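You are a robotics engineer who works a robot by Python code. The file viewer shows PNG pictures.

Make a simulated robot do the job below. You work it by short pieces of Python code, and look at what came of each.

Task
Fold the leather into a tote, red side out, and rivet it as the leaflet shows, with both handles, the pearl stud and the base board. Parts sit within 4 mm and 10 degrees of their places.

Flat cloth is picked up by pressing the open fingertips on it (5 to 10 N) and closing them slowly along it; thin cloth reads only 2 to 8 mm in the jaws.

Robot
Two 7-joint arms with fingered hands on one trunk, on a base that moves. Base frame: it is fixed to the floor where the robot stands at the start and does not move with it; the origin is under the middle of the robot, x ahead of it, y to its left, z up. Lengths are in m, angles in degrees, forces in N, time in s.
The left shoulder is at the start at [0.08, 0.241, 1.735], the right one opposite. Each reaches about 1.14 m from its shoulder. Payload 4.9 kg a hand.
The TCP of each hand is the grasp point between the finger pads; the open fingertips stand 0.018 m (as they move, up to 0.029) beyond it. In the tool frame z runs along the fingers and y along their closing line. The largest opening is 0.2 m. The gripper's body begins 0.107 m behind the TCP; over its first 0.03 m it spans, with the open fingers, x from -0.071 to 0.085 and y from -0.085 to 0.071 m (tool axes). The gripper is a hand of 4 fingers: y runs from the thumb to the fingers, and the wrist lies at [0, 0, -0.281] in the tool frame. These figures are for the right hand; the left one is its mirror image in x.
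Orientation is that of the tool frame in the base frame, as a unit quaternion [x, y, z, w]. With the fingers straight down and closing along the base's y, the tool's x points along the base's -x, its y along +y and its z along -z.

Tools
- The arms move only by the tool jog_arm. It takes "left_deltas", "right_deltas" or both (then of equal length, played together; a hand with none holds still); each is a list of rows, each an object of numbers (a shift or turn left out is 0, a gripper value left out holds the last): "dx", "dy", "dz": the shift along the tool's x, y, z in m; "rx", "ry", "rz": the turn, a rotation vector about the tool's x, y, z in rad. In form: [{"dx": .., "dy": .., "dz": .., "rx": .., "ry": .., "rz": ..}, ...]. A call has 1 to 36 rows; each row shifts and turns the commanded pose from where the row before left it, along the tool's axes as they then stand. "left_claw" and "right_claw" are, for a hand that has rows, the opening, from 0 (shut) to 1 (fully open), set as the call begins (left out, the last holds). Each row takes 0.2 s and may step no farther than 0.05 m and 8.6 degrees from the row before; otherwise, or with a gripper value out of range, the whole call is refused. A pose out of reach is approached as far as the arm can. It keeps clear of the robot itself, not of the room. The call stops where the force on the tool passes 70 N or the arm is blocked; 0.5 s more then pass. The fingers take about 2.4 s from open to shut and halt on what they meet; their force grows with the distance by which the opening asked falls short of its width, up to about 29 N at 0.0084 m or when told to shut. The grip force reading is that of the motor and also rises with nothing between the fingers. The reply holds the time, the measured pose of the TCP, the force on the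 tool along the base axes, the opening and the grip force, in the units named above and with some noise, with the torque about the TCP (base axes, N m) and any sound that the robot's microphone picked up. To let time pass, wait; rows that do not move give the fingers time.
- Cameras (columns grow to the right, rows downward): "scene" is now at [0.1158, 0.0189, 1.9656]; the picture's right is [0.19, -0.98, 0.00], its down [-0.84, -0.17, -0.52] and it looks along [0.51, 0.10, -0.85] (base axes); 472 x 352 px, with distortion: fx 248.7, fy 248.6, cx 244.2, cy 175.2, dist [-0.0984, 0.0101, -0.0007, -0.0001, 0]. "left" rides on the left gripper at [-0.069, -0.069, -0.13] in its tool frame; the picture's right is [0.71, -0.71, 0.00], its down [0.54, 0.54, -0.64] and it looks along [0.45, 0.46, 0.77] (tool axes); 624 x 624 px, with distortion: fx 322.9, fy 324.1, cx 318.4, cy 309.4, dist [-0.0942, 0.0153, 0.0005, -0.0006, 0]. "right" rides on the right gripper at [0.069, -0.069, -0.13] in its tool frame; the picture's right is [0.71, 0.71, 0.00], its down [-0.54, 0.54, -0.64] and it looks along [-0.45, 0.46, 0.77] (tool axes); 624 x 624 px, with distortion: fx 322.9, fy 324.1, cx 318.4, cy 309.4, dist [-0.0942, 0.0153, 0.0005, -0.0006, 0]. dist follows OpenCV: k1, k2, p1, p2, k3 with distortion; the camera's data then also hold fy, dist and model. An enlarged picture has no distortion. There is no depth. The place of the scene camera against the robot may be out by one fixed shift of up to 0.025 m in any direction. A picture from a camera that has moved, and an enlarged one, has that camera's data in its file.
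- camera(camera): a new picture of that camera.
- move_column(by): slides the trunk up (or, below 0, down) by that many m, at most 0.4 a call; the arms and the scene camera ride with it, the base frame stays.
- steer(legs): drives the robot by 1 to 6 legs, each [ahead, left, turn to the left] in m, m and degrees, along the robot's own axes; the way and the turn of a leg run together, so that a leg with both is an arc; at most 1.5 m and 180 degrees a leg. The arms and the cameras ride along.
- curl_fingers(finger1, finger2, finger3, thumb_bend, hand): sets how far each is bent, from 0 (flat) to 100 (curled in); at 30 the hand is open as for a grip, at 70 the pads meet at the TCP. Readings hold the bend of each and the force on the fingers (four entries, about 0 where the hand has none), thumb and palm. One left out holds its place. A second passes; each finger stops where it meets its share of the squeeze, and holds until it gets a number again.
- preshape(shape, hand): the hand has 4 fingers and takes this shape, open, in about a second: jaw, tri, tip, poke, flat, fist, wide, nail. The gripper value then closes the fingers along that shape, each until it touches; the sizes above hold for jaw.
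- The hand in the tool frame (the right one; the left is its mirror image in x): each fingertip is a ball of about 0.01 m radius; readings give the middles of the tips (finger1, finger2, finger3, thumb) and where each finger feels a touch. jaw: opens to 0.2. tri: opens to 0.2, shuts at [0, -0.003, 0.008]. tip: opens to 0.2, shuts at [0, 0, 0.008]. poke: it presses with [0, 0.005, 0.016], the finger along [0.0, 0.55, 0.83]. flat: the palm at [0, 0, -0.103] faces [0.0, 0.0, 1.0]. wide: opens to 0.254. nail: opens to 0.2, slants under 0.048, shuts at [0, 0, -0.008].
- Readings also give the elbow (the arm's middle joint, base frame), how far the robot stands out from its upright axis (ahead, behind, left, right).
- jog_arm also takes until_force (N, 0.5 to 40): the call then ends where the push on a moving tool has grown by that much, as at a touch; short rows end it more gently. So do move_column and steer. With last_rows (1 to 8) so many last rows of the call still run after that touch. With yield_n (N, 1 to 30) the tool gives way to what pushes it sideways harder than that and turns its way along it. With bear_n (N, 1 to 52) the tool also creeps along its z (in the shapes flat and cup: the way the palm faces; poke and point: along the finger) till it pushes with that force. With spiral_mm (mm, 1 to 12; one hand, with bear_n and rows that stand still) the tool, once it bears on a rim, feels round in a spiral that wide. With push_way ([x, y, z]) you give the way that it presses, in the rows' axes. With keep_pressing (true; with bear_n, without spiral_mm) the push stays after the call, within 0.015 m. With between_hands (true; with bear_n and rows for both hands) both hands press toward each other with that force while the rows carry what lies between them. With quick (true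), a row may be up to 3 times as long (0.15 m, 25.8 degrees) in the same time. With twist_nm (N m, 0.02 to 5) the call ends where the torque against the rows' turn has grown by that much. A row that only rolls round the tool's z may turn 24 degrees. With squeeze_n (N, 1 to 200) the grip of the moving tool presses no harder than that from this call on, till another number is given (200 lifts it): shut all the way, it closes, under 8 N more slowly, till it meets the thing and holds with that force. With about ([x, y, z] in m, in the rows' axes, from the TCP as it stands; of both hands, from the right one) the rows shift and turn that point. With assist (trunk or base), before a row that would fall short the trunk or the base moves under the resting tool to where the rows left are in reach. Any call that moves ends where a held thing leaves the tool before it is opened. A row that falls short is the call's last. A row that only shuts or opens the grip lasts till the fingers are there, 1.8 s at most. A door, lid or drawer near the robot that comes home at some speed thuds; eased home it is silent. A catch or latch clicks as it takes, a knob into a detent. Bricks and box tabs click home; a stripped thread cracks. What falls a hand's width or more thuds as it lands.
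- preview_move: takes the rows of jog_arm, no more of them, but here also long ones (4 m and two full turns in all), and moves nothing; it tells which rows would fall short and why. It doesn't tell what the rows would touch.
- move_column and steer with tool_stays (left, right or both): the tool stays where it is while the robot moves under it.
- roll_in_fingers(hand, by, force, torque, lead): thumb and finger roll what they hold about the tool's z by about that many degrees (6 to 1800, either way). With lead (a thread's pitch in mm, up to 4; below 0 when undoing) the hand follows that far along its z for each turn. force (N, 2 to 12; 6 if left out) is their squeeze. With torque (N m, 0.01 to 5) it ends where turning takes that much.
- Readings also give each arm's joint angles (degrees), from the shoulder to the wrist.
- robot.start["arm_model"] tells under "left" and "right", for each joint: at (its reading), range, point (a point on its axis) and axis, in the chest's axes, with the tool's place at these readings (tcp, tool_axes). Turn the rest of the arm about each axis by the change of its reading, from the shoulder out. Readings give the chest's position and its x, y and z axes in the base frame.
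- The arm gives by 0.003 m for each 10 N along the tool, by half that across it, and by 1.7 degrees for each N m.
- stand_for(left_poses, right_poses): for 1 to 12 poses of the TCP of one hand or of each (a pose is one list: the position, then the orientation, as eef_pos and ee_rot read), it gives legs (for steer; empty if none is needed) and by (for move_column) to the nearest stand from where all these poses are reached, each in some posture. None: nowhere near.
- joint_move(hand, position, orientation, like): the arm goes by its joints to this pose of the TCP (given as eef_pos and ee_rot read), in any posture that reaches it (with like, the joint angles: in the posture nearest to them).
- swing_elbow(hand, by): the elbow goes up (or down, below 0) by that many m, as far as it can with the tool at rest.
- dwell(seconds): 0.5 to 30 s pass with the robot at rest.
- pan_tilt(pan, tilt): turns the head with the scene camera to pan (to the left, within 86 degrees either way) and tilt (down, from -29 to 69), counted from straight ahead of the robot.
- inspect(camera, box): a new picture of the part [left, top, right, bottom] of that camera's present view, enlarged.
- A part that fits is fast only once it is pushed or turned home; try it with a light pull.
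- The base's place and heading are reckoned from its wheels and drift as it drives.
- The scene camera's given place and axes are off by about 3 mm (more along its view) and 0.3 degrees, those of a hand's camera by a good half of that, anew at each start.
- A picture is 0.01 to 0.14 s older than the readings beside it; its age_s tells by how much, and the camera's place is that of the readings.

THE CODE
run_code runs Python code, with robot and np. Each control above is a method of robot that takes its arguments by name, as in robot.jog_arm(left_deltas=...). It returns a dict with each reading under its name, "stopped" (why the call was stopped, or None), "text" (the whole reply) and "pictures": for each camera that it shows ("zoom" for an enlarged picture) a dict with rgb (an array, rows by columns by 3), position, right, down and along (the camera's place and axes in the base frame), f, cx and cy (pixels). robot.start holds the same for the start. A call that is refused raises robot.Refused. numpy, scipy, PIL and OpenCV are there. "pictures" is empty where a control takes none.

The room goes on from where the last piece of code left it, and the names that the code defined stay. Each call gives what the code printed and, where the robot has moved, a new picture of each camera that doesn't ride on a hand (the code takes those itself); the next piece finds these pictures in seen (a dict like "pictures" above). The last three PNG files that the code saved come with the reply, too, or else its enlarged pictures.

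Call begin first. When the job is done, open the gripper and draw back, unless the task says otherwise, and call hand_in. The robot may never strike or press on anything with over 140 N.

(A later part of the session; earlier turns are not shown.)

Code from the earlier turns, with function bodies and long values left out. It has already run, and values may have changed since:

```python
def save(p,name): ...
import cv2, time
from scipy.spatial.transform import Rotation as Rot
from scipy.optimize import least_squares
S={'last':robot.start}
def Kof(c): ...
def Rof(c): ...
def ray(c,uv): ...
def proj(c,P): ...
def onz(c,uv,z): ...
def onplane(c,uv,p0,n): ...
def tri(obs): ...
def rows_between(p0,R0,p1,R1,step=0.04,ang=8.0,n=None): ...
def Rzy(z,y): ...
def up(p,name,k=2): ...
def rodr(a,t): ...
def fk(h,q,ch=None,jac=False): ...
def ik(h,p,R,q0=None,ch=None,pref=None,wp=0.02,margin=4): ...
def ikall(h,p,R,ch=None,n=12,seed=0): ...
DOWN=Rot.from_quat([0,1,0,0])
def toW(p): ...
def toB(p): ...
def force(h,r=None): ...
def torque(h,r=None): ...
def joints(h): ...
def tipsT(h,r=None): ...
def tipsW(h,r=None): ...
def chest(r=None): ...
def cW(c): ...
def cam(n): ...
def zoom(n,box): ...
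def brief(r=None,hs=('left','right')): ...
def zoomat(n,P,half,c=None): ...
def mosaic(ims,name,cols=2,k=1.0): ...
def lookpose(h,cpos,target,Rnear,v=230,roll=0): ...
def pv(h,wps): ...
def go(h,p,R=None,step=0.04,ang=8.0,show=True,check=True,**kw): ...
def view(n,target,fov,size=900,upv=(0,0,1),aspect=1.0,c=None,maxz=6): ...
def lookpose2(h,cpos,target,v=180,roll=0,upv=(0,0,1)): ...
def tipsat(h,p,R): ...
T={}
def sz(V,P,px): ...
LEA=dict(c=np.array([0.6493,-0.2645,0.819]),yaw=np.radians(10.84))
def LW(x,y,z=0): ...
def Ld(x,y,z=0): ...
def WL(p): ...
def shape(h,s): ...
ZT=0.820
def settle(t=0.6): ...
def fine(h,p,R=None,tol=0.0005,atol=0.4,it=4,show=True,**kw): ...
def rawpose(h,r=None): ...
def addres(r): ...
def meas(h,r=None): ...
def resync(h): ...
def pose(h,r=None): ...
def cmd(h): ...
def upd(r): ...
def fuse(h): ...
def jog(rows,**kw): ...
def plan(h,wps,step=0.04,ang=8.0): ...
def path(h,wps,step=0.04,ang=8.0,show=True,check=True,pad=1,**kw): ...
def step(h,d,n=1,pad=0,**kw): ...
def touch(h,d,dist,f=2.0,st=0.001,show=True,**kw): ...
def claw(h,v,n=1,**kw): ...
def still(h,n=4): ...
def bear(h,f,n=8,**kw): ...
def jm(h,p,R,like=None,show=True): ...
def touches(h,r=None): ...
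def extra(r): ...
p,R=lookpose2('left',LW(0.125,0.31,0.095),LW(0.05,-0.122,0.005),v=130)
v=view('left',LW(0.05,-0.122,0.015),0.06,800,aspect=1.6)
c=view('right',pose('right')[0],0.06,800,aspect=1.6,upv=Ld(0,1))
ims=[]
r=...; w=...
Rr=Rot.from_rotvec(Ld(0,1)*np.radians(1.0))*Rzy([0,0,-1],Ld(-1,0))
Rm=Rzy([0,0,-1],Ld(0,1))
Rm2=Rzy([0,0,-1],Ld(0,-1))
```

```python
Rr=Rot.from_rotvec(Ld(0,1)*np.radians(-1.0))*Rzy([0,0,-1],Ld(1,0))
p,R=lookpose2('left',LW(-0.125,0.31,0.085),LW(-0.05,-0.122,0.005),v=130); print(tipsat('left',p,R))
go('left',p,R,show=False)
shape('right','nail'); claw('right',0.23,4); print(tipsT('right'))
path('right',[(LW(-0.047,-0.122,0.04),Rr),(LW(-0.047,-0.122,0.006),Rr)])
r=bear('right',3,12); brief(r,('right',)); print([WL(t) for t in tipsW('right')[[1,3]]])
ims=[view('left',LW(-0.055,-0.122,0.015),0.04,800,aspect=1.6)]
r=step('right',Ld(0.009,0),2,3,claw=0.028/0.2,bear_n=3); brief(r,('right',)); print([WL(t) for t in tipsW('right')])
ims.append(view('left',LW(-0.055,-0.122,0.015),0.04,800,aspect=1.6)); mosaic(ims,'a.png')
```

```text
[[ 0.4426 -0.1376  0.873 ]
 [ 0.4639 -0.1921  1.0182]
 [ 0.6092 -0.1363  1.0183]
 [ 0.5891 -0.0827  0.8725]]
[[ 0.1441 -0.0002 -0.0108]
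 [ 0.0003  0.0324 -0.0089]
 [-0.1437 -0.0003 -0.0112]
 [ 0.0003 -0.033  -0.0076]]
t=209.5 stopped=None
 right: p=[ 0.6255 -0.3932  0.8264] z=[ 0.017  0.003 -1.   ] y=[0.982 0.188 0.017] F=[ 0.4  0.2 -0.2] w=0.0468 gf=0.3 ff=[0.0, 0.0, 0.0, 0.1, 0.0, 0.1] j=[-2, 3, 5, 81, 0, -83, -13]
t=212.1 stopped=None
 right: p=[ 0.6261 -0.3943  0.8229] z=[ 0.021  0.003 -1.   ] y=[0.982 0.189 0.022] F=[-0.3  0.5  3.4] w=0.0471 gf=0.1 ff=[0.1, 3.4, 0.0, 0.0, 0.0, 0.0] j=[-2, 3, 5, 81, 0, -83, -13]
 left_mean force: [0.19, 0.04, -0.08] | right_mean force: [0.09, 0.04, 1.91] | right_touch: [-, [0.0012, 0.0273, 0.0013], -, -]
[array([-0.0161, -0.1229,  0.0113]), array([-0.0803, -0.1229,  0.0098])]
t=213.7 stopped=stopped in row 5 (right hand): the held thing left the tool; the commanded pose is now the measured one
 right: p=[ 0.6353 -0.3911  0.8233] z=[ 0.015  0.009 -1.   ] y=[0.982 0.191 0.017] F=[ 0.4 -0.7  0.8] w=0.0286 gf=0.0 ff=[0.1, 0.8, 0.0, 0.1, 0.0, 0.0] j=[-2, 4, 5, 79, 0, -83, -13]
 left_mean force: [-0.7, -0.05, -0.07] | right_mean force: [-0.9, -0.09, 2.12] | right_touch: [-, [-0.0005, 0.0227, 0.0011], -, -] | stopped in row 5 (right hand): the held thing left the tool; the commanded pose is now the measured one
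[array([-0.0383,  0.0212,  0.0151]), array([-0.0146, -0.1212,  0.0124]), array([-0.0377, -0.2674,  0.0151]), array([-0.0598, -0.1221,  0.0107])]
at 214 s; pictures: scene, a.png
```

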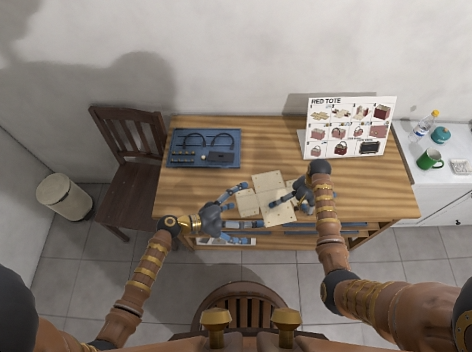

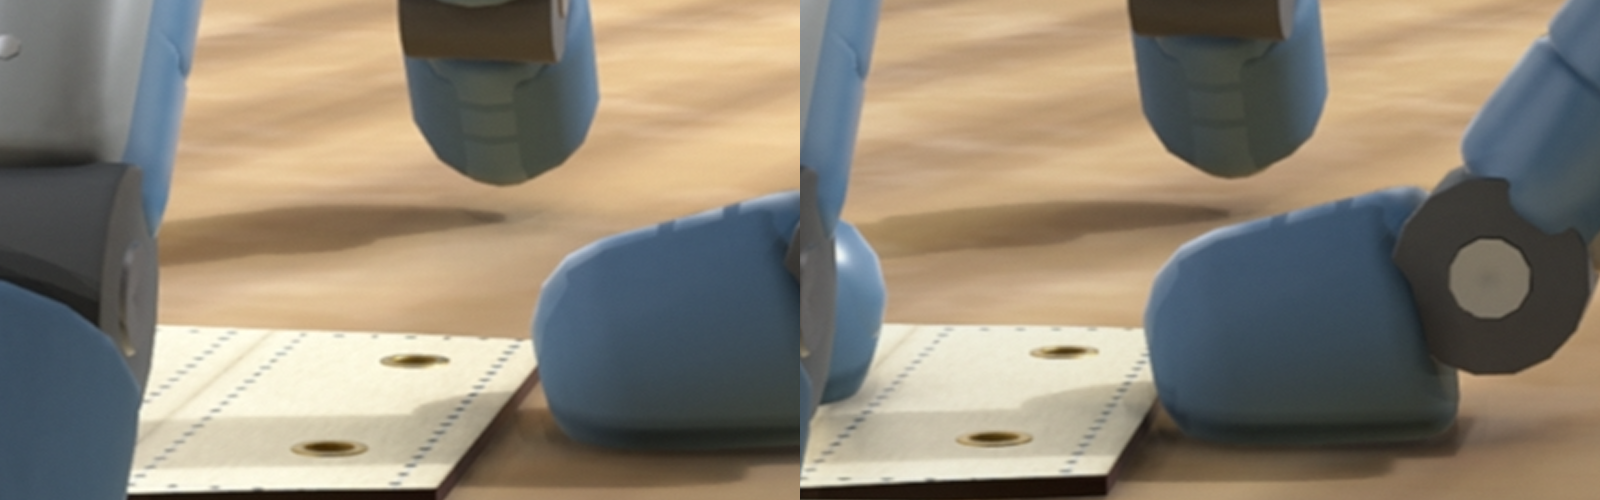

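```python
step('right',Ld(-0.003,0,0.003)); step('right',[0,0,0.06],2)
shape('right','jaw')
pr,Rr=lookpose('right',[0.60,-0.38,1.17],[0.655,-0.26,0.82],DOWN,v=220)
go('left',cmd('left')[0]+[0,0.06,0.02],show=False)
go('right',pr,Rr)
HOLES={'F_topR':(-.1128,-.0514),'F_topL':(-.1128,.0514),'F_mid':(-.0886,0),'F_lowR':(-.0644,-.0514),'F_lowL':(-.0644,.0514),
'B_topR':(.1128,-.0514),'B_topL':(.1128,.0514),'B_lowR':(.0644,-.0514),'B_lowL':(.0644,.0514),
'RF_top':(-.0527,-.147),'RF_low':(-.0527,-.0987),'RB_top':(.0527,-.147),'RB_low':(.0527,-.0987),
'LF_top':(-.0527,.147),'LF_low':(-.0527,.0987),'LB_top':(.0527,.147),'LB_low':(.0527,.0987)}
def blobs(c,amin=12,amax=3000):
    im=c['rgb']; hsv=cv2.cvtColor(im,cv2.COLOR_RGB2HSV)
    cream=((hsv[...,1]<75)&(hsv[...,2]>130)).astype(np.uint8)
    n,lab,st,cen=cv2.connectedComponentsWithStats(1-cream,connectivity=4); out=[]
    for i in range(1,n):
        if amin<=st[i,4]<=amax:
            m=lab==i
            if (hsv[...,1][m]>110).mean()>0.35 and st[i,4]>0.5*st[i,2]*st[i,3]: out.append(cen[i])
    return np.array(out).reshape(-1,2)
def fitflat(c,names=None,z=0.822,gate=0.02):
    B=blobs(c); P=onz(c,B,z)[:,:2]; H=np.array([HOLES[k] for k in (names or HOLES)])
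    best=None
    for dx in (-.02,0,.02):
      for dy in (-.02,0,.02):
        for da in (-.15,0,.15):
          x=np.array([LEA['c'][0]+dx,LEA['c'][1]+dy,LEA['yaw']+da])
          def res(x):
              Rm=np.array([[np.cos(x[2]),-np.sin(x[2])],[np.sin(x[2]),np.cos(x[2])]]); Q=H@Rm.T+x[:2]
              d=Q[:,None]-P[None]; j=np.linalg.norm(d,axis=2).argmin(1); return d[np.arange(len(H)),j].ravel()
          s=least_squares(res,x,loss='cauchy',f_scale=0.006); s=least_squares(res,s.x,loss='cauchy',f_scale=0.001)
          if best is None or s.cost<best.cost: best=s; e=np.linalg.norm(res(s.x).reshape(-1,2),axis=1)
    print('fit',best.x[:2],np.degrees(best.x[2]),'n',len(B),'err mm',np.round(e*1000,1)); LEA['c'][:2]=best.x[:2]; LEA['yaw']=best.x[2]
vtop=view('right',[0.655,-0.26,0.82],0.20,800,upv=(1,0,0)); save(vtop,'b.png'); fitflat(vtop)
```

```text
t=221.6 stopped=None
 right: p=[ 0.6459 -0.3062  1.034 ] z=[-0.142  0.011 -0.99 ] y=[-0.052  0.998  0.018] F=[ 0.2  0.4 -0.2] w=0.1998 gf=0.0 ff=[0.0, 0.0, 0.1, 0.0, 0.0, 0.0] j=[38, 20, -56, 98, 22, -115, -68]
fit [ 0.6527 -0.2622] 13.792857764217587 n 17 err mm [0.9 0.8 0.6 0.5 0.5 1.  0.9 0.7 0.7 1.  0.7 1.1 0.8 0.9 0.6 0.8 0.7]
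at 222 s; pictures: scene, b.png
```

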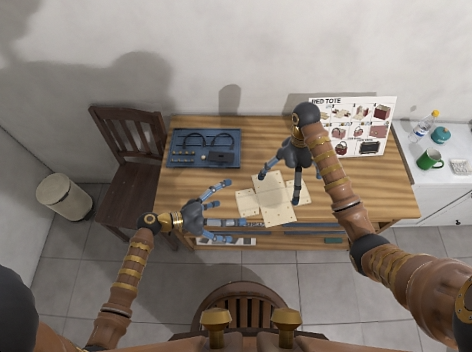

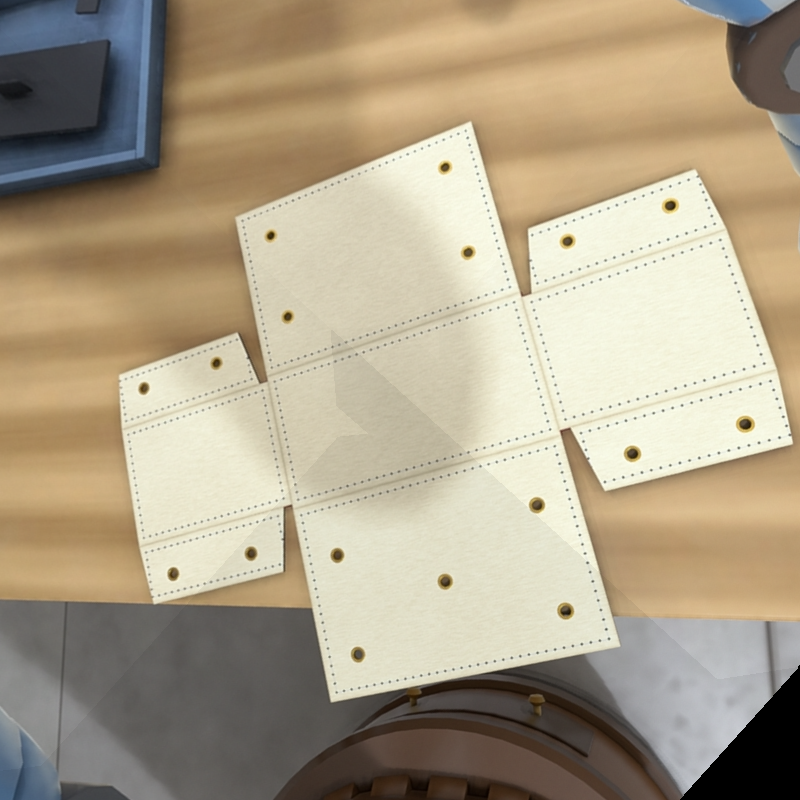

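```python
Rr=Rot.from_rotvec(Ld(0,1)*np.radians(-2.2))*Rzy([0,0,-1],Ld(1,0))
go('right',LW(-0.047,-0.122,0.08),Rr,show=False)
shape('right','nail'); claw('right',0.23,4)
p,R=lookpose2('left',LW(-0.125,0.31,0.085),LW(-0.05,-0.122,0.005),v=130)
go('left',p,R,show=False)
go('right',LW(-0.047,-0.122,0.006),Rr)
r=bear('right',8,16); brief(r,('right',)); print([WL(t) for t in tipsW('right')[[1,3]]])
ims=[view('left',LW(-0.055,-0.122,0.015),0.04,800,aspect=1.6)]
r=step('right',Ld(0.008,0),2,3,claw=0.030/0.2,bear_n=8); brief(r,('right',)); print([WL(t) for t in tipsW('right')])
ims.append(view('left',LW(-0.055,-0.122,0.015),0.04,800,aspect=1.6)); mosaic(ims,'a.png')
```

```text
t=230.5 stopped=None
 right: p=[ 0.6351 -0.3919  0.8266] z=[ 0.039  0.009 -0.999] y=[0.97  0.238 0.04 ] F=[-0.3  0.4  0.9] w=0.0478 gf=0.0 ff=[0.0, 0.1, 0.1, 0.0, 0.1, 0.1] j=[41, 4, -42, 81, 4, -82, -13]
t=234.0 stopped=None
 right: p=[ 0.6363 -0.3919  0.8231] z=[ 0.038  0.008 -0.999] y=[0.97  0.241 0.039] F=[-1.1  0.2  8.8] w=0.0475 gf=0.0 ff=[0.1, 2.6, 0.0, 0.1, 5.1, 0.0] j=[41, 5, -42, 80, 4, -81, -12]
 left_mean force: [-0.04, -0.06, 0.0] | right_mean force: [-1.17, -0.32, 7.02] | right_touch: [-, [0.0019, 0.027, 0.0019], -, [-0.0008, -0.0326, 0.0004]]
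[array([-0.0143, -0.122 ,  0.012 ]), array([-0.08  , -0.1223,  0.0103])]
t=235.5 stopped=stopped in row 5 (right hand): the held thing left the tool; the commanded pose is now the measured one
 right: p=[ 0.645  -0.3901  0.8218] z=[ 0.042  0.01  -0.999] y=[0.97  0.238 0.043] F=[0.8 0.9 3.3] w=0.0294 gf=0.1 ff=[0.0, 1.3, 0.0, 0.0, 1.8, 0.0] j=[40, 6, -42, 78, 5, -81, -11]
 left_mean force: [-0.28, 0.16, -0.29] | right_mean force: [-0.89, -0.77, 3.1] | right_touch: [-, [0.0001, 0.0229, 0.0001], -, [-0.0006, -0.0225, 0.0013]] | stopped in row 5 (right hand): the held thing left the tool; the commanded pose is now the measured one
[array([-0.0393,  0.0234,  0.0154]), array([-0.0151, -0.1222,  0.0118]), array([-0.0382, -0.2667,  0.014 ]), array([-0.0617, -0.1226,  0.0102])]
at 236 s; pictures: scene, a.png
```

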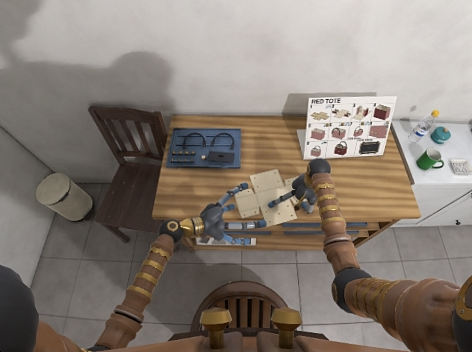

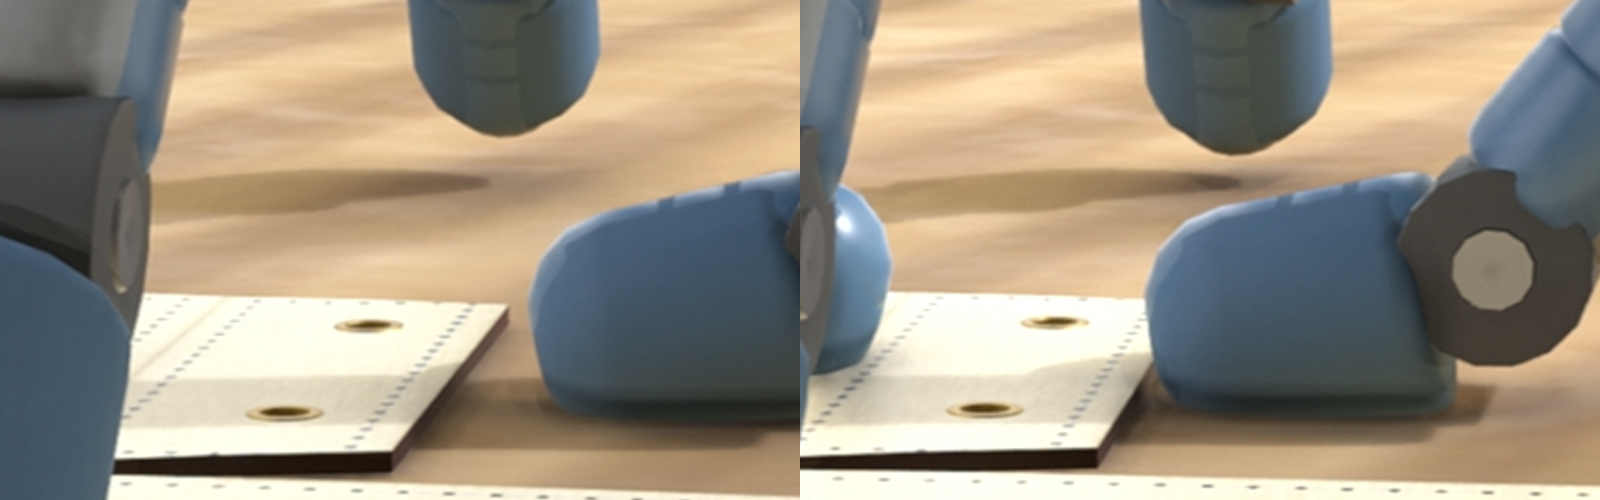

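```python
step('right',Ld(-0.003,0,0.003)); step('right',[0,0,0.06],2)
shape('right','jaw')
go('left',cmd('left')[0]+[0,0.12,0.04],show=False)
pr,Rr=lookpose('right',[0.60,-0.38,1.17],[0.655,-0.26,0.82],DOWN,v=220)
go('right',pr,Rr,show=False)
vtop=view('right',[0.655,-0.26,0.82],0.20,800,upv=(1,0,0)); fitflat(vtop)
q,_,_=ik('right',np.array([0.62,-0.55,1.0]),DOWN,[10,15,15,80,0,-90,-80]); print(q)
jm('right',[0.62,-0.55,1.0],DOWN,q)
vs1=view('scene',LW(0,0),0.20,800,upv=(1,0,0)); vs2=view('scene',[0.88,0.1,0.84],0.20,800,upv=(1,0,0)); mosaic([vs1,vs2],'a.png')
print(blobs(vs1).shape)
```

```text
fit [ 0.6568 -0.2593] 16.87647655905805 n 17 err mm [0.6 0.6 0.4 0.3 0.4 0.8 0.7 0.5 0.5 0.8 0.5 0.8 0.5 0.5 0.4 0.5 0.5]
[  10.4249    7.3989   11.2569  100.4991   -1.5995 -107.7287 -111.1189]
t=245.5 stopped=None
 right: p=[ 0.6192 -0.5503  1.    ] z=[ 0.001  0.006 -1.   ] y=[-0.003  1.     0.006] F=[-0.4  0.1  0.3] w=0.1993 gf=0.0 ff=[0.0, 0.0, 0.0, 0.1, 0.0, 0.0] j=[15, 7, 7, 101, 0, -108, -111]
(17, 2)
at 246 s; pictures: scene, a.png
```

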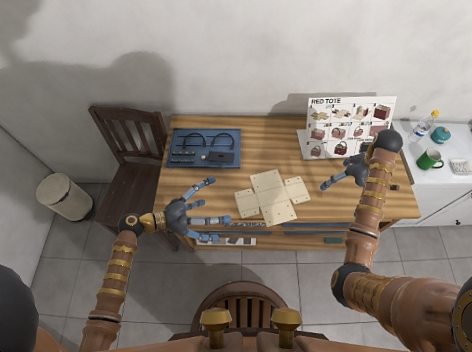

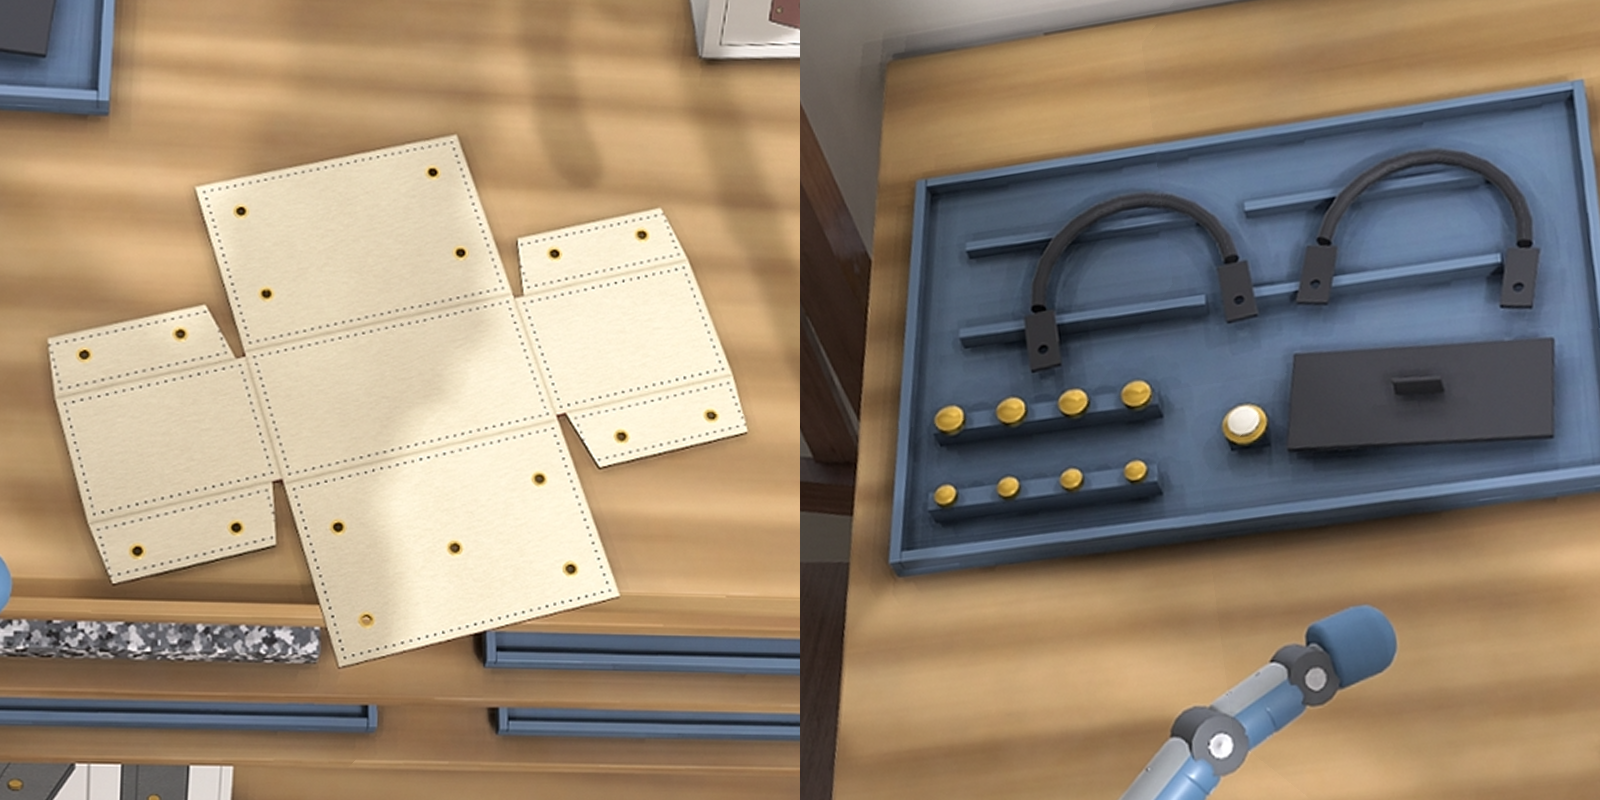

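```python
B=blobs(vs1); Hw=np.array([LW(x,y,0.002) for x,y in HOLES.values()])
uv0=proj(vs1,Hw); off=B.mean(0)-uv0.mean(0); idx=[np.linalg.norm(B-(u+off),axis=1).argmin() for u in uv0]
tp={'s0':(145,492),'s1':(208,485),'s2':(271,477),'s3':(335,468),'b0':(148,417),'b3':(335,391),'pearl':(443,417),'h1L':(242,348),'h1R':(438,299),'h2L':(516,283)}
def res(x):
    a=dict(vs1);a['position']=vs1['position']+x; b=dict(vs2);b['position']=vs2['position']+x
    return np.r_[(proj(a,Hw)-B[idx]).ravel(),(proj(b,np.array([T[k] for k in tp]))-np.array(list(tp.values()))).ravel()]
s=least_squares(res,np.zeros(3)); print(s.x,np.round(res(s.x),1)); SOFF=s.x
def cW(c,n=None):
    c=dict(c)
    for k in ('position','right','down','along'): c[k]=toW(c[k])
    if n=='scene': c['position']=c['position']+SOFF
    return c
def cam(n): return cW(robot.camera(camera=n)['pictures'][n],n)
def zoom(n,box): return cW(robot.inspect(camera=n,box=[int(round(b)) for b in box])['pictures']['zoom'],n)
shape('right','tip'); claw('right',0.5,4)
Rr=Rzy([0,0,-1],Ld(0,1))
path('right',[(LW(0,0,0.12),Rr),(LW(0,0,0.028),Rr)])
r=bear('right',6,14); brief(r,('right',))
EDGE=lambda v: 0.5506+(v+0.039)*(-0.0064/0.398); EYAW=np.radians(0.92)
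p,R=cmd('right'); tgt=np.array([EDGE(-0.24)+0.040,-0.24,p[2]])
Rn=Rot.from_euler('z',EYAW-LEA['yaw'])*R
rows=rows_between(p,R,tgt,Rn,0.006,2); r=jog({'right':rows+[{}]},bear_n=6); brief(r,('right',))
step('right',[0,0,0.05],2)
LEA['c'][:2]=tgt[:2]; LEA['yaw']=EYAW
go('right',[0.62,-0.50,0.95],show=False)
vs1=view('scene',LW(0,0),0.20,800,upv=(1,0,0)); fitflat(vs1); save(vs1,'a.png')
```

```text
[-0.0002 -0.0012 -0.015 ] [ 0.5  0.3  0.3  0.3  0.1  0.3  0.4 -0.2  0.2  0.1  0.3 -1.4 -0.2 -0.5  0.4 -1.2 -0.1 -0.1  0.8 -1.   0.5 -0.4  1.  -1.4  0.9 -1.2 -0.4  0.4 -0.   0.2 -0.6
  0.5 -0.4  0.1  2.4  1.   1.  -0.2  0.3 -0.6 -1.1 -0.1  3.5  0.5 -0.4  0.9 -2.5  1.1  2.2  1.7 -2.1  0.5 -5.4  0.9]
t=253.3 stopped=None
 right: p=[ 0.6578 -0.2596  0.8464] z=[ 0.003 -0.005 -1.   ] y=[-0.285  0.958 -0.006] F=[-0.2  0.1 -0.3] w=0.0995 gf=0.1 ff=[0.0, 0.0, 0.1, 0.0, 0.0, 0.1] j=[-9, 10, -4, 76, 0, -86, -92]
t=256.3 stopped=None
 right: p=[ 0.6588 -0.26    0.8421] z=[-0.003  0.003 -1.   ] y=[-0.288  0.958  0.003] F=[-1.6 -0.5  6.6] w=0.1002 gf=0.1 ff=[0.1, 5.9, 0.1, 0.0, 0.7, 0.0] j=[-8, 10, -4, 75, 1, -85, -93]
 left_mean force: [0.07, -0.09, 0.17] | right_mean force: [-0.42, -0.56, 4.98] | right_touch: [-, [-0.0011, 0.059, 0.0192], -, [-0.0009, -0.0634, 0.0182]]
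t=259.4 stopped=None
 right: p=[ 0.5941 -0.2406  0.8408] z=[ 0.003 -0.    -1.   ] y=[-0.009  1.    -0.001] F=[ 1.  -2.7  9.9] w=0.1056 gf=0.1 ff=[0.0, 7.7, 0.0, 0.1, 1.7, 0.1] j=[-11, 2, -5, 85, 0, -86, -73]
 right_touch: [-, [0.0023, 0.0588, 0.0193], -, [0.0022, -0.0694, 0.0194]]
fit [ 0.6566 -0.2591] 16.767112022272023 n 17 err mm [0.5 0.5 0.4 0.2 0.3 0.7 0.2 0.5 0.1 0.5 0.5 0.8 0.6 0.6 0.4 0.4 0.4]
at 263 s; pictures: scene, a.png
```

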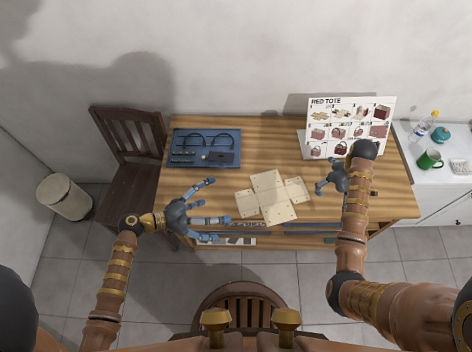

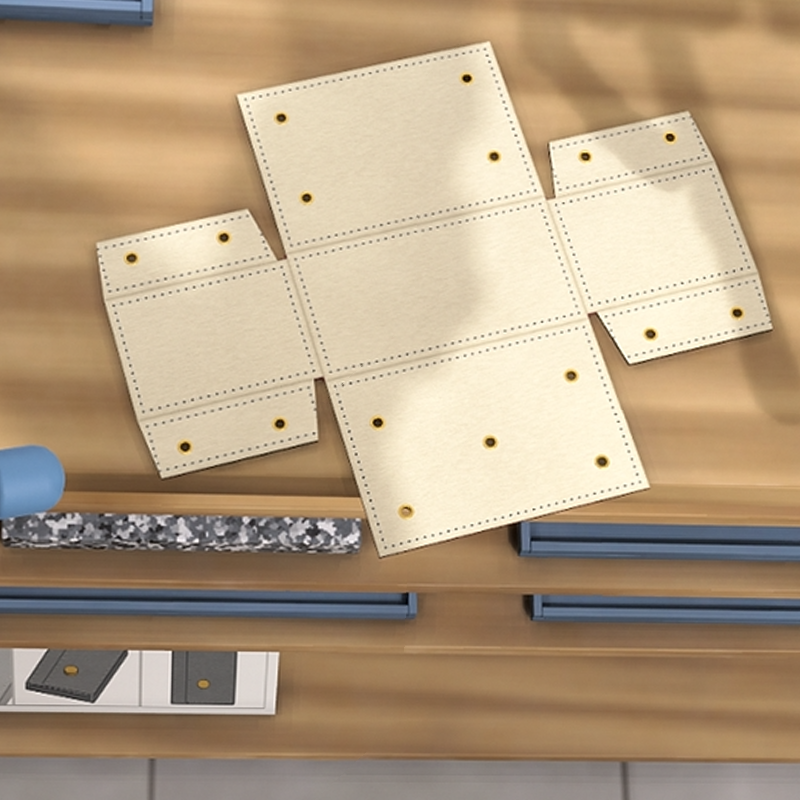

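```python
shape('right','jaw'); print(tipsT('right'))
Rr=Rzy([0,0,-1],Ld(1,1))
path('right',[(LW(0,0,0.12),Rr),(LW(0,0,0.026),Rr)])
print([WL(t) for t in tipsW('right')])
r=bear('right',2,14); brief(r,('right',)); print([WL(t) for t in tipsW('right')])
v=view('scene',LW(0,0),0.16,800,upv=(1,0,0)); c=view('left',LW(0,0.05),0.14,800); mosaic([v,c],'a.png')
```

```text
[[ 0.1113  0.0009  0.0074]
 [ 0.0001  0.1088  0.0091]
 [-0.1107 -0.0001  0.0076]
 [ 0.0001 -0.109   0.0087]]
t=266.4 stopped=None
 right: p=[ 0.6551 -0.2581  0.8474] z=[-0.005  0.001 -1.   ] y=[ 0.47   0.883 -0.001] F=[-1.1 -0.2  0. ] w=0.1997 gf=0.1 ff=[0.1, 0.1, 0.0, 0.0, 0.1, 0.1] j=[-11, 9, -2, 77, 0, -86, -48]
[array([-0.0792,  0.0782,  0.0199]), array([0.0762, 0.0785, 0.0185]), array([ 0.0774, -0.0768,  0.019 ]), array([-0.079 , -0.0763,  0.0177])]
t=269.8 stopped=None
 right: p=[ 0.655  -0.2576  0.8375] z=[-0.004  0.    -1.   ] y=[ 0.469  0.883 -0.002] F=[-0.1  0.6  1. ] w=0.1997 gf=0.0 ff=[0.1, 0.2, 0.6, 0.0, 0.4, 0.0] j=[-11, 10, -2, 75, 0, -85, -48]
 left_mean force: [-0.02, -0.09, -0.04] | right_mean force: [0.07, 0.09, 0.03] | right_touch: [-, -, [-0.1085, 0.0021, 0.0161], [0.0009, -0.1092, 0.0165]]
[array([-0.0792,  0.0787,  0.0099]), array([0.0756, 0.08  , 0.0087]), array([ 0.0776, -0.0762,  0.0093]), array([-0.0788, -0.0759,  0.0079])]
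at 270 s; pictures: scene, a.png
```

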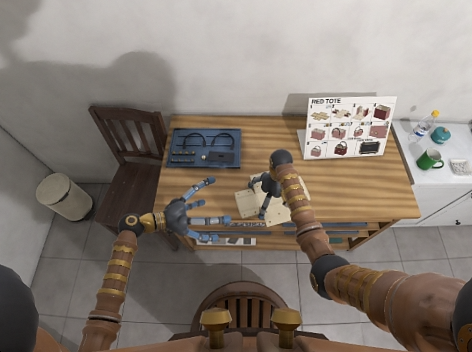

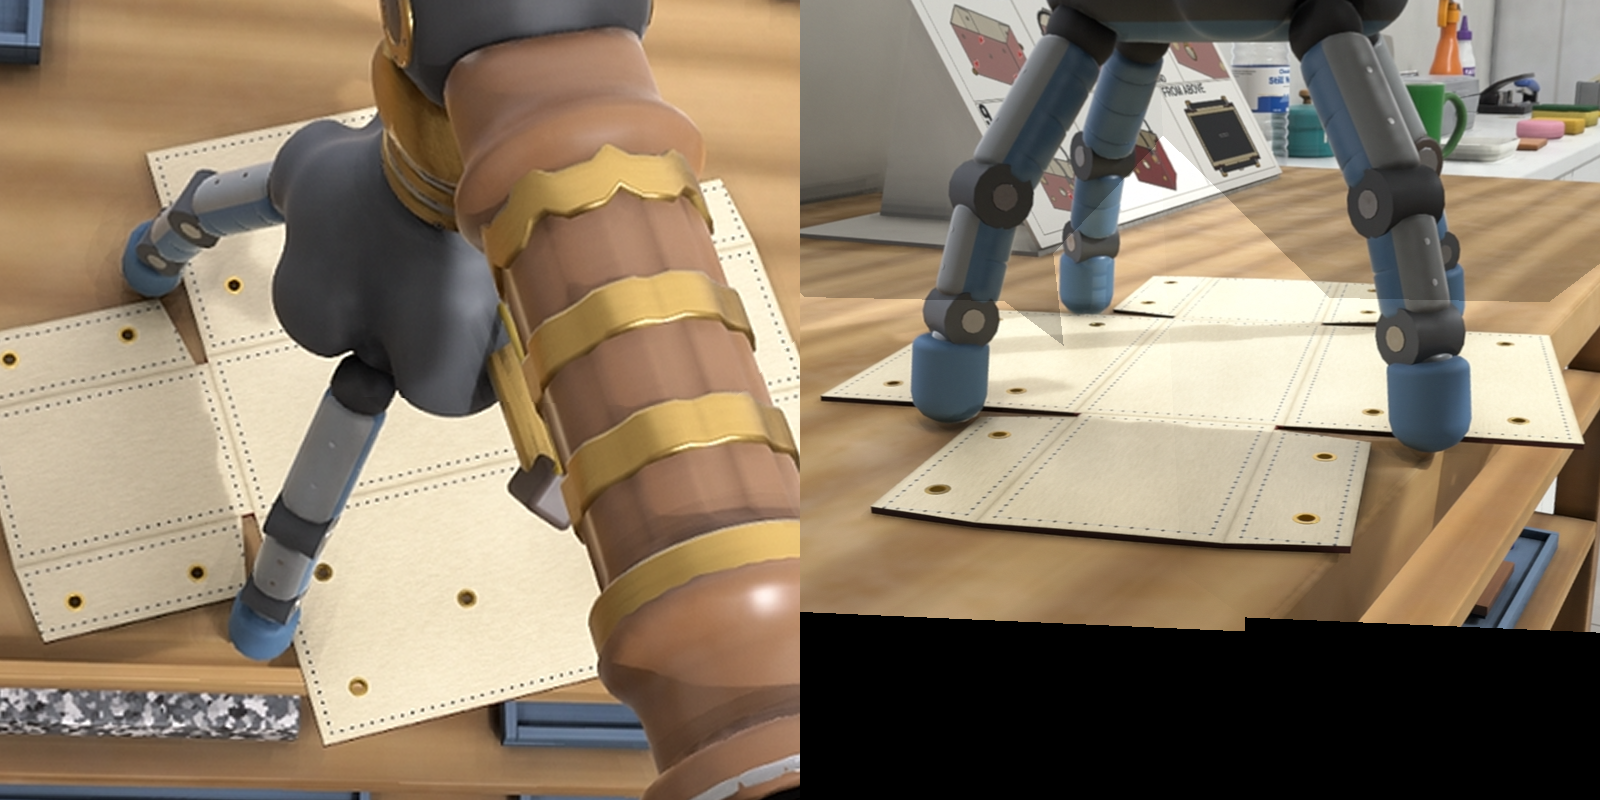

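```python
p,R=cmd('right'); Rn=Rot.from_euler('z',EYAW-LEA['yaw']-np.radians(0.8))*R
tgt=np.array([EDGE(-0.24)+0.040-0.006,-0.24,p[2]])
path('right',[(p,Rn),(tgt,Rn)],step=0.006,ang=2)
step('right',[0,0,0.04],2)
LEA['c'][:2]=tgt[:2]; LEA['yaw']=EYAW
go('right',[0.62,-0.50,0.97],show=False)
vs1=view('scene',LW(0,0),0.20,800,upv=(1,0,0)); fitflat(vs1); print(LEA['c'][0]-EDGE(LEA['c'][1]))
c=view('left',LW(0,0.05),0.14,800); mosaic([vs1,c],'a.png')
```

```text
t=274.4 stopped=None
 right: p=[ 0.5897 -0.2397  0.8389] z=[ 0.006  0.002 -1.   ] y=[0.707 0.707 0.006] F=[ 1.8 -0.7  2.4] w=0.1997 gf=0.2 ff=[0.1, 1.2, 1.3, 0.0, 0.1, 0.1] j=[-14, 1, -2, 85, 0, -86, -27]
 right_touch: [-, [-0.0002, 0.1087, 0.0164], [-0.1101, -0.0002, 0.0176], -]
fit [ 0.6521 -0.2619] 7.965334404380175 n 17 err mm [0.4 0.5 0.4 0.1 0.3 0.6 0.3 0.4 0.1 0.5 0.2 0.7 0.7 0.6 0.5 0.2 0.3]
0.09787604145980366
at 277 s; pictures: scene, a.png
```

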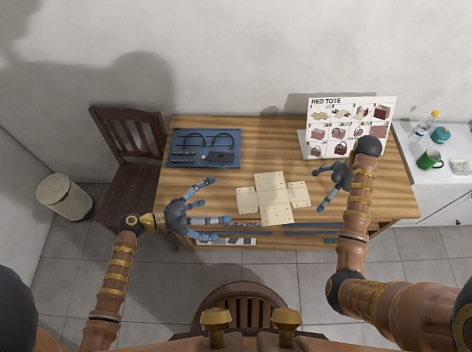

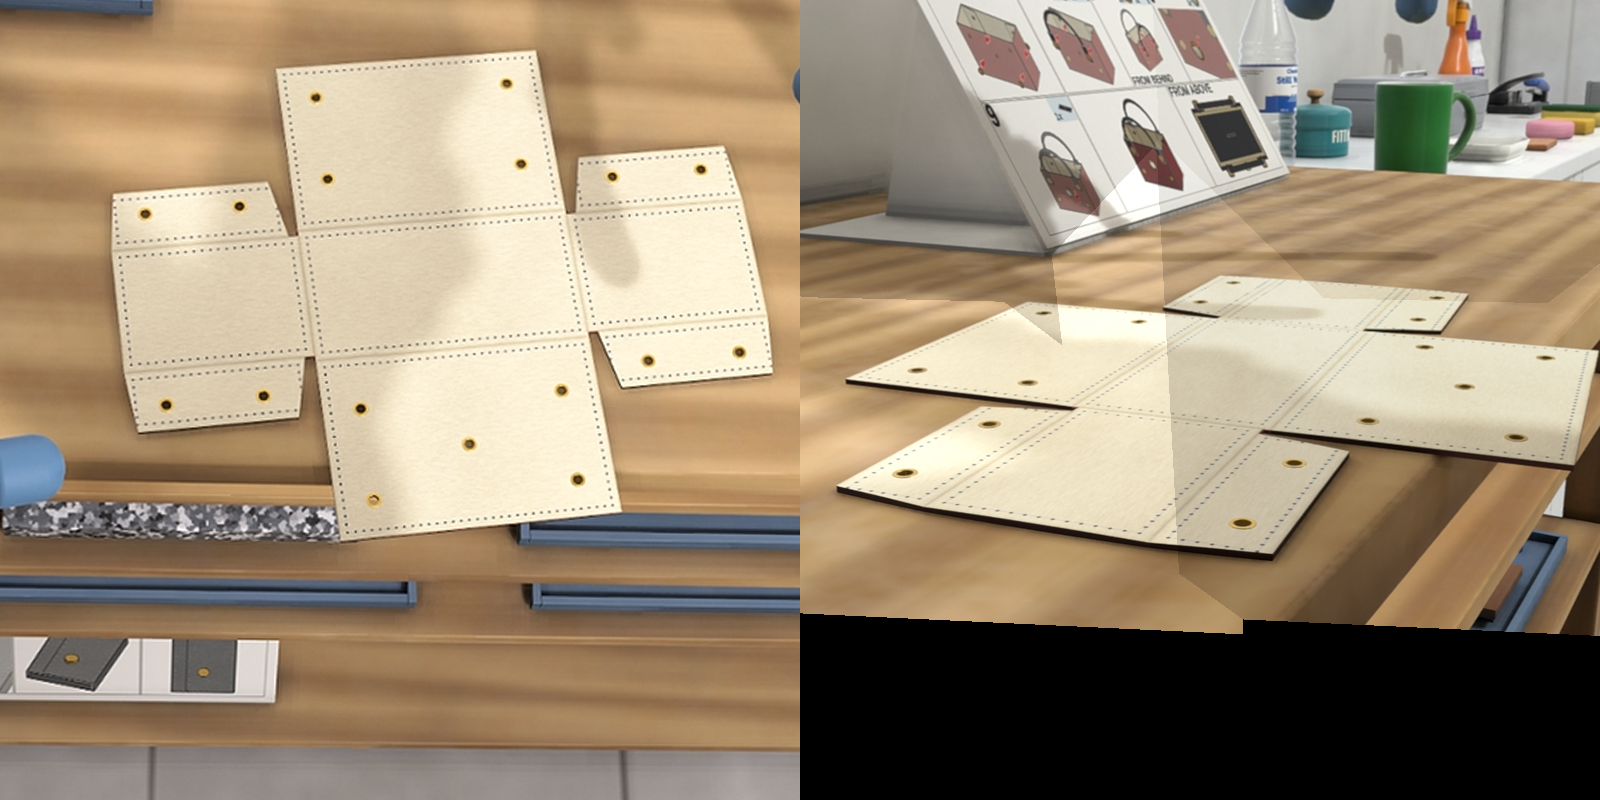

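```python
def look(names=None,fov=0.20,size=800):
    v=view('scene',LW(0,0),fov,size,upv=(1,0,0)); fitflat(v,names); print('from edge',LEA['c'][0]-EDGE(LEA['c'][1])); return v
def nailpush(h,pe,n,moves,tilt=2.3,gap=0.014):
    """pe: point on the edge, n: outward normal; finger2 outside"""
    n=np.array(n,float); R=Rot.from_rotvec(np.cross([0,0,1],n)*np.radians(tilt))*Rzy([0,0,-1],n)
    p=np.array(pe)+n*(gap-0.033); p[2]=ZT
    path(h,[(p+[0,0,0.06],R),(p+[0,0,0.007],R)],show=False)
    r=bear(h,2,12); brief(r,(h,))
    p0=cmd(h)[0]; 
    for d,a in moves:
        p0=p0+d; R=Rot.from_euler('z',a,degrees=True)*R
        r=go(h,p0,R,step=0.005,ang=2)
    step(h,n*0.003+[0,0,0.004]); step(h,[0,0,0.05],2)
shape('right','nail'); claw('right',0.23,4)
nailpush('right',LW(0.1315,-0.03),Ld(1,0),[(np.array([-0.035,0,0]),-3)])
go('right',[0.70,-0.52,0.95],show=False)
save(look(),'a.png')
```

```text
t=288.0 stopped=None
 right: p=[ 0.7679 -0.2756  0.8233] z=[-0.042 -0.008 -0.999] y=[ 0.99   0.137 -0.043] F=[0.4 0.4 2.1] w=0.048 gf=0.0 ff=[0.0, 1.7, 0.0, 0.1, 0.0, 0.0] j=[-12, 30, 8, 44, -4, -75, -1]
 left_mean force: [-0.03, 0.08, 0.19] | right_mean force: [0.35, 0.09, 1.34] | right_touch: [-, [-0.0002, 0.0333, 0.0007], -, -]
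t=289.9 stopped=None
 right: p=[ 0.7343 -0.2757  0.8236] z=[-0.037 -0.009 -0.999] y=[ 0.995  0.091 -0.038] F=[1.7 0.  3. ] w=0.0468 gf=0.0 ff=[0.0, 2.6, 0.0, 0.0, 0.0, 0.1] j=[-14, 23, 8, 54, -4, -79, 3]
 right_touch: [-, [0.0003, 0.031, 0.0019], -, -]
fit [ 0.6241 -0.261 ] 5.161792198793138 n 16 err mm [48.6  0.4  0.4  0.2  0.2  0.6  0.3  0.6  0.2  0.2  0.2  0.7  0.5  0.4  0.4  0.3  0.3]
from edge 0.06994359513312598
at 294 s; pictures: scene, a.png
```

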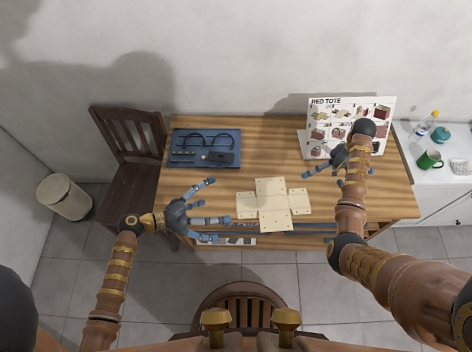

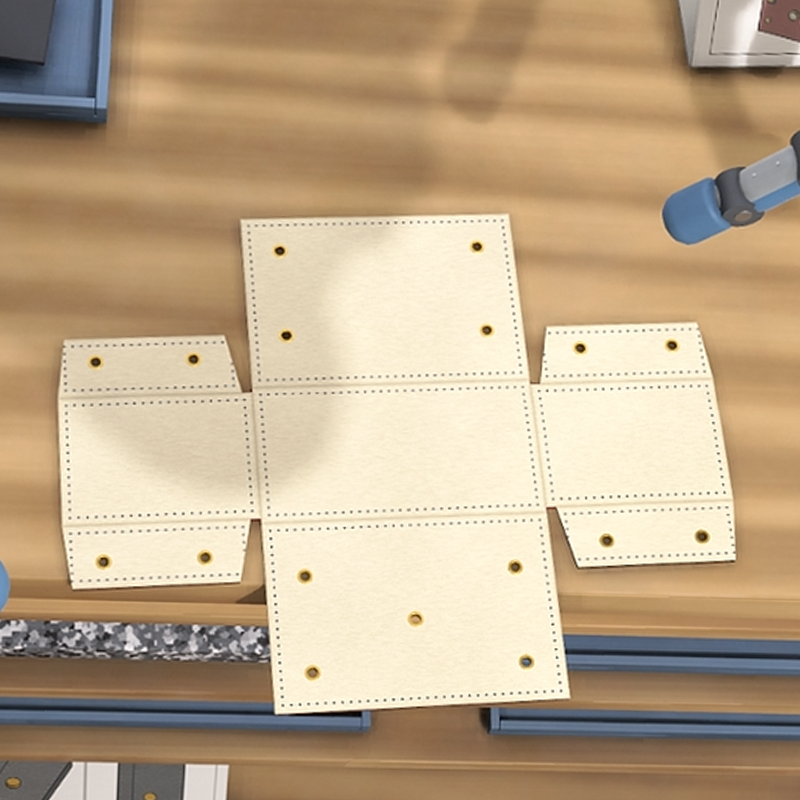

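```python
nailpush('right',LW(0.1315,-0.04),Ld(1,0),[(np.array([-0.0385,0,0]),-4)])
go('right',[0.70,-0.52,0.95],show=False)
v=look(); c=view('left',LW(0,0.05),0.14,800); mosaic([v,c],'a.png')
```

```text
t=299.3 stopped=None
 right: p=[ 0.7403 -0.2917  0.8218] z=[-0.036 -0.006 -0.999] y=[ 0.995  0.091 -0.037] F=[ 0.8 -0.4  3.5] w=0.0475 gf=0.0 ff=[0.1, 1.5, 0.0, 0.0, 1.2, 0.0] j=[-12, 23, 7, 53, -3, -79, 1]
 left_mean force: [-0.02, -0.19, 0.0] | right_mean force: [0.28, -0.04, 1.53] | right_touch: [-, [0.0002, 0.033, 0.001], -, [0.0008, -0.0275, 0.0015]]
t=301.3 stopped=None
 right: p=[ 0.7032 -0.2903  0.8233] z=[-0.033 -0.    -0.999] y=[ 0.999  0.02  -0.033] F=[ 3.2 -0.2  6.4] w=0.0484 gf=0.0 ff=[0.0, 7.1, 0.0, 0.1, 0.0, 0.1] j=[-13, 17, 8, 63, -2, -82, 6]
 right_touch: [-, [0.0, 0.0329, 0.0009], -, -]
fit [ 0.6041 -0.259 ] 2.238815157058852 n 17 err mm [0.3 0.6 0.3 0.2 0.6 0.5 0.5 0.3 0.4 0.4 0.2 0.5 0.4 0.7 0.7 0.4 0.3]
from edge 0.049964973130815826
at 305 s; pictures: scene, a.png
```

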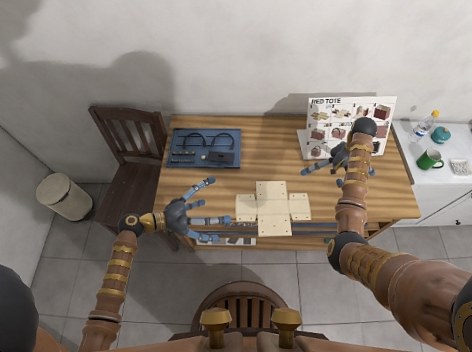

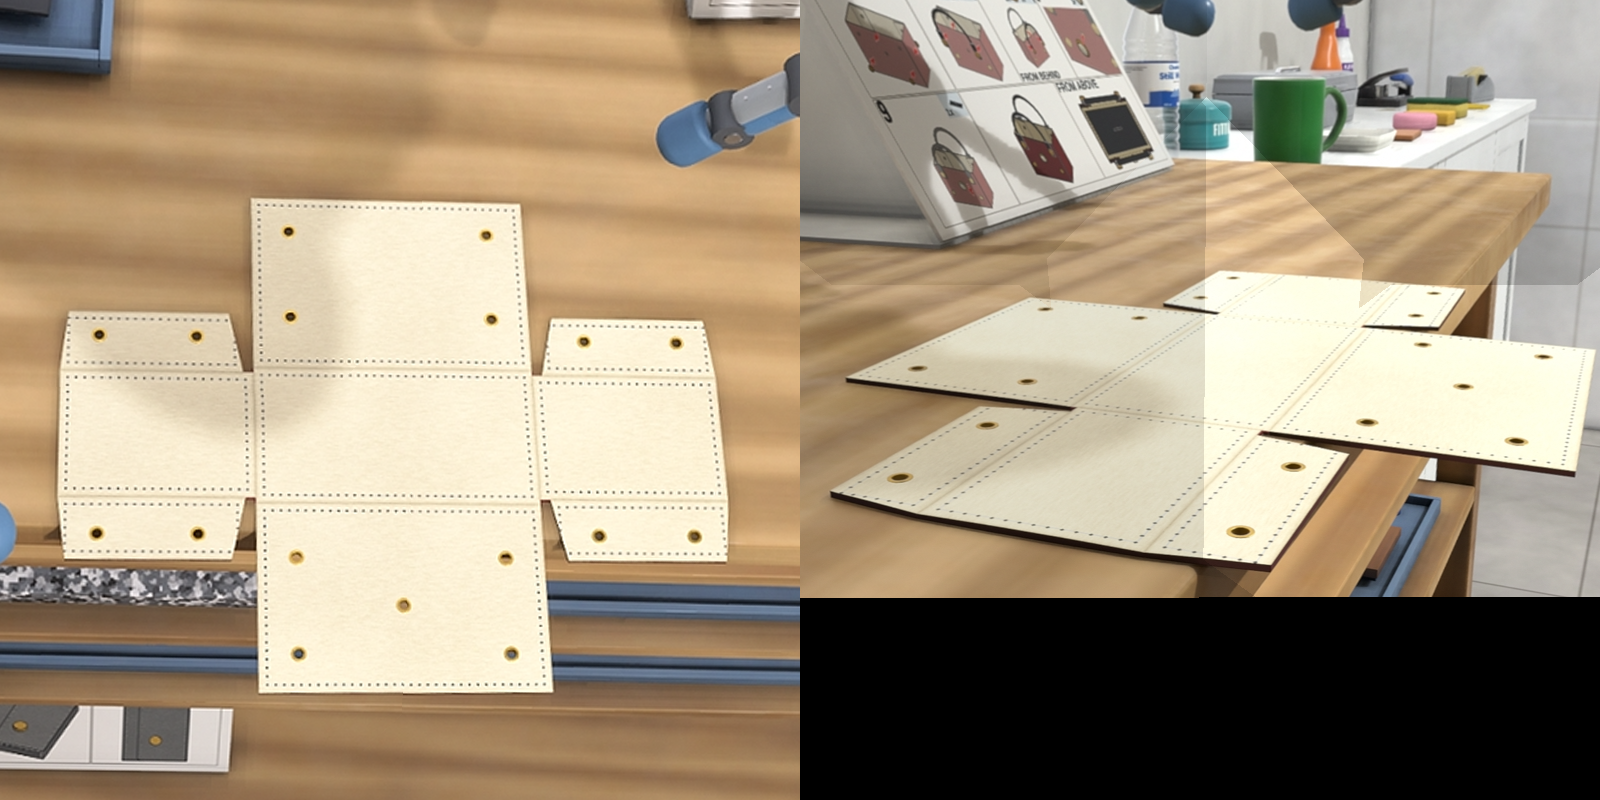

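```python
nailpush('right',LW(0.1315,-0.03),Ld(1,0),[(np.array([-0.019,0,0]),-1)],tilt=2.0)
go('right',[0.66,-0.52,0.95],show=False)
v=look()
print(joints('right'),joints('left'))
```

```text
t=310.0 stopped=None
 right: p=[ 0.7174 -0.2849  0.8226] z=[-0.036 -0.001 -0.999] y=[ 0.999  0.034 -0.036] F=[0.5 0.7 3.3] w=0.0473 gf=0.0 ff=[0.0, 0.9, 0.0, 0.0, 2.1, 0.0] j=[-12, 20, 6, 59, -2, -80, 6]
 left_mean force: [-0.08, -0.04, -0.09] | right_mean force: [0.05, 0.44, 1.13] | right_touch: [-, [0.0002, 0.0326, 0.0009], -, [0.0003, -0.0278, 0.0013]]
t=311.3 stopped=None
 right: p=[ 0.6983 -0.2842  0.8227] z=[-0.036 -0.002 -0.999] y=[ 0.999  0.027 -0.036] F=[ 1.4 -0.1  1.9] w=0.0482 gf=0.1 ff=[0.0, 2.4, 0.1, 0.1, 0.3, 0.1] j=[-13, 17, 6, 64, -2, -82, 7]
 right_touch: [-, [0.0016, 0.0318, 0.0017], -, [0.0014, -0.0275, 0.0021]]
fit [ 0.5906 -0.2575] 0.6252049325003511 n 16 err mm [ 0.4  0.4  0.  48.6  0.4  0.5  0.2  0.3  0.   0.4  0.3  0.3  0.3  0.6  0.6  0.2  0.1]
from edge 0.0365351384895074
[   4.5   11.1   13.8   88.9   -3.4 -101.7  -19.2] [ -32.8  -24.9   33.1   99.4   84.9  -65.3 -138.4]
at 315 s; pictures: scene, 488_zoom.png, 489_zoom.png, 490_zoom.png
```

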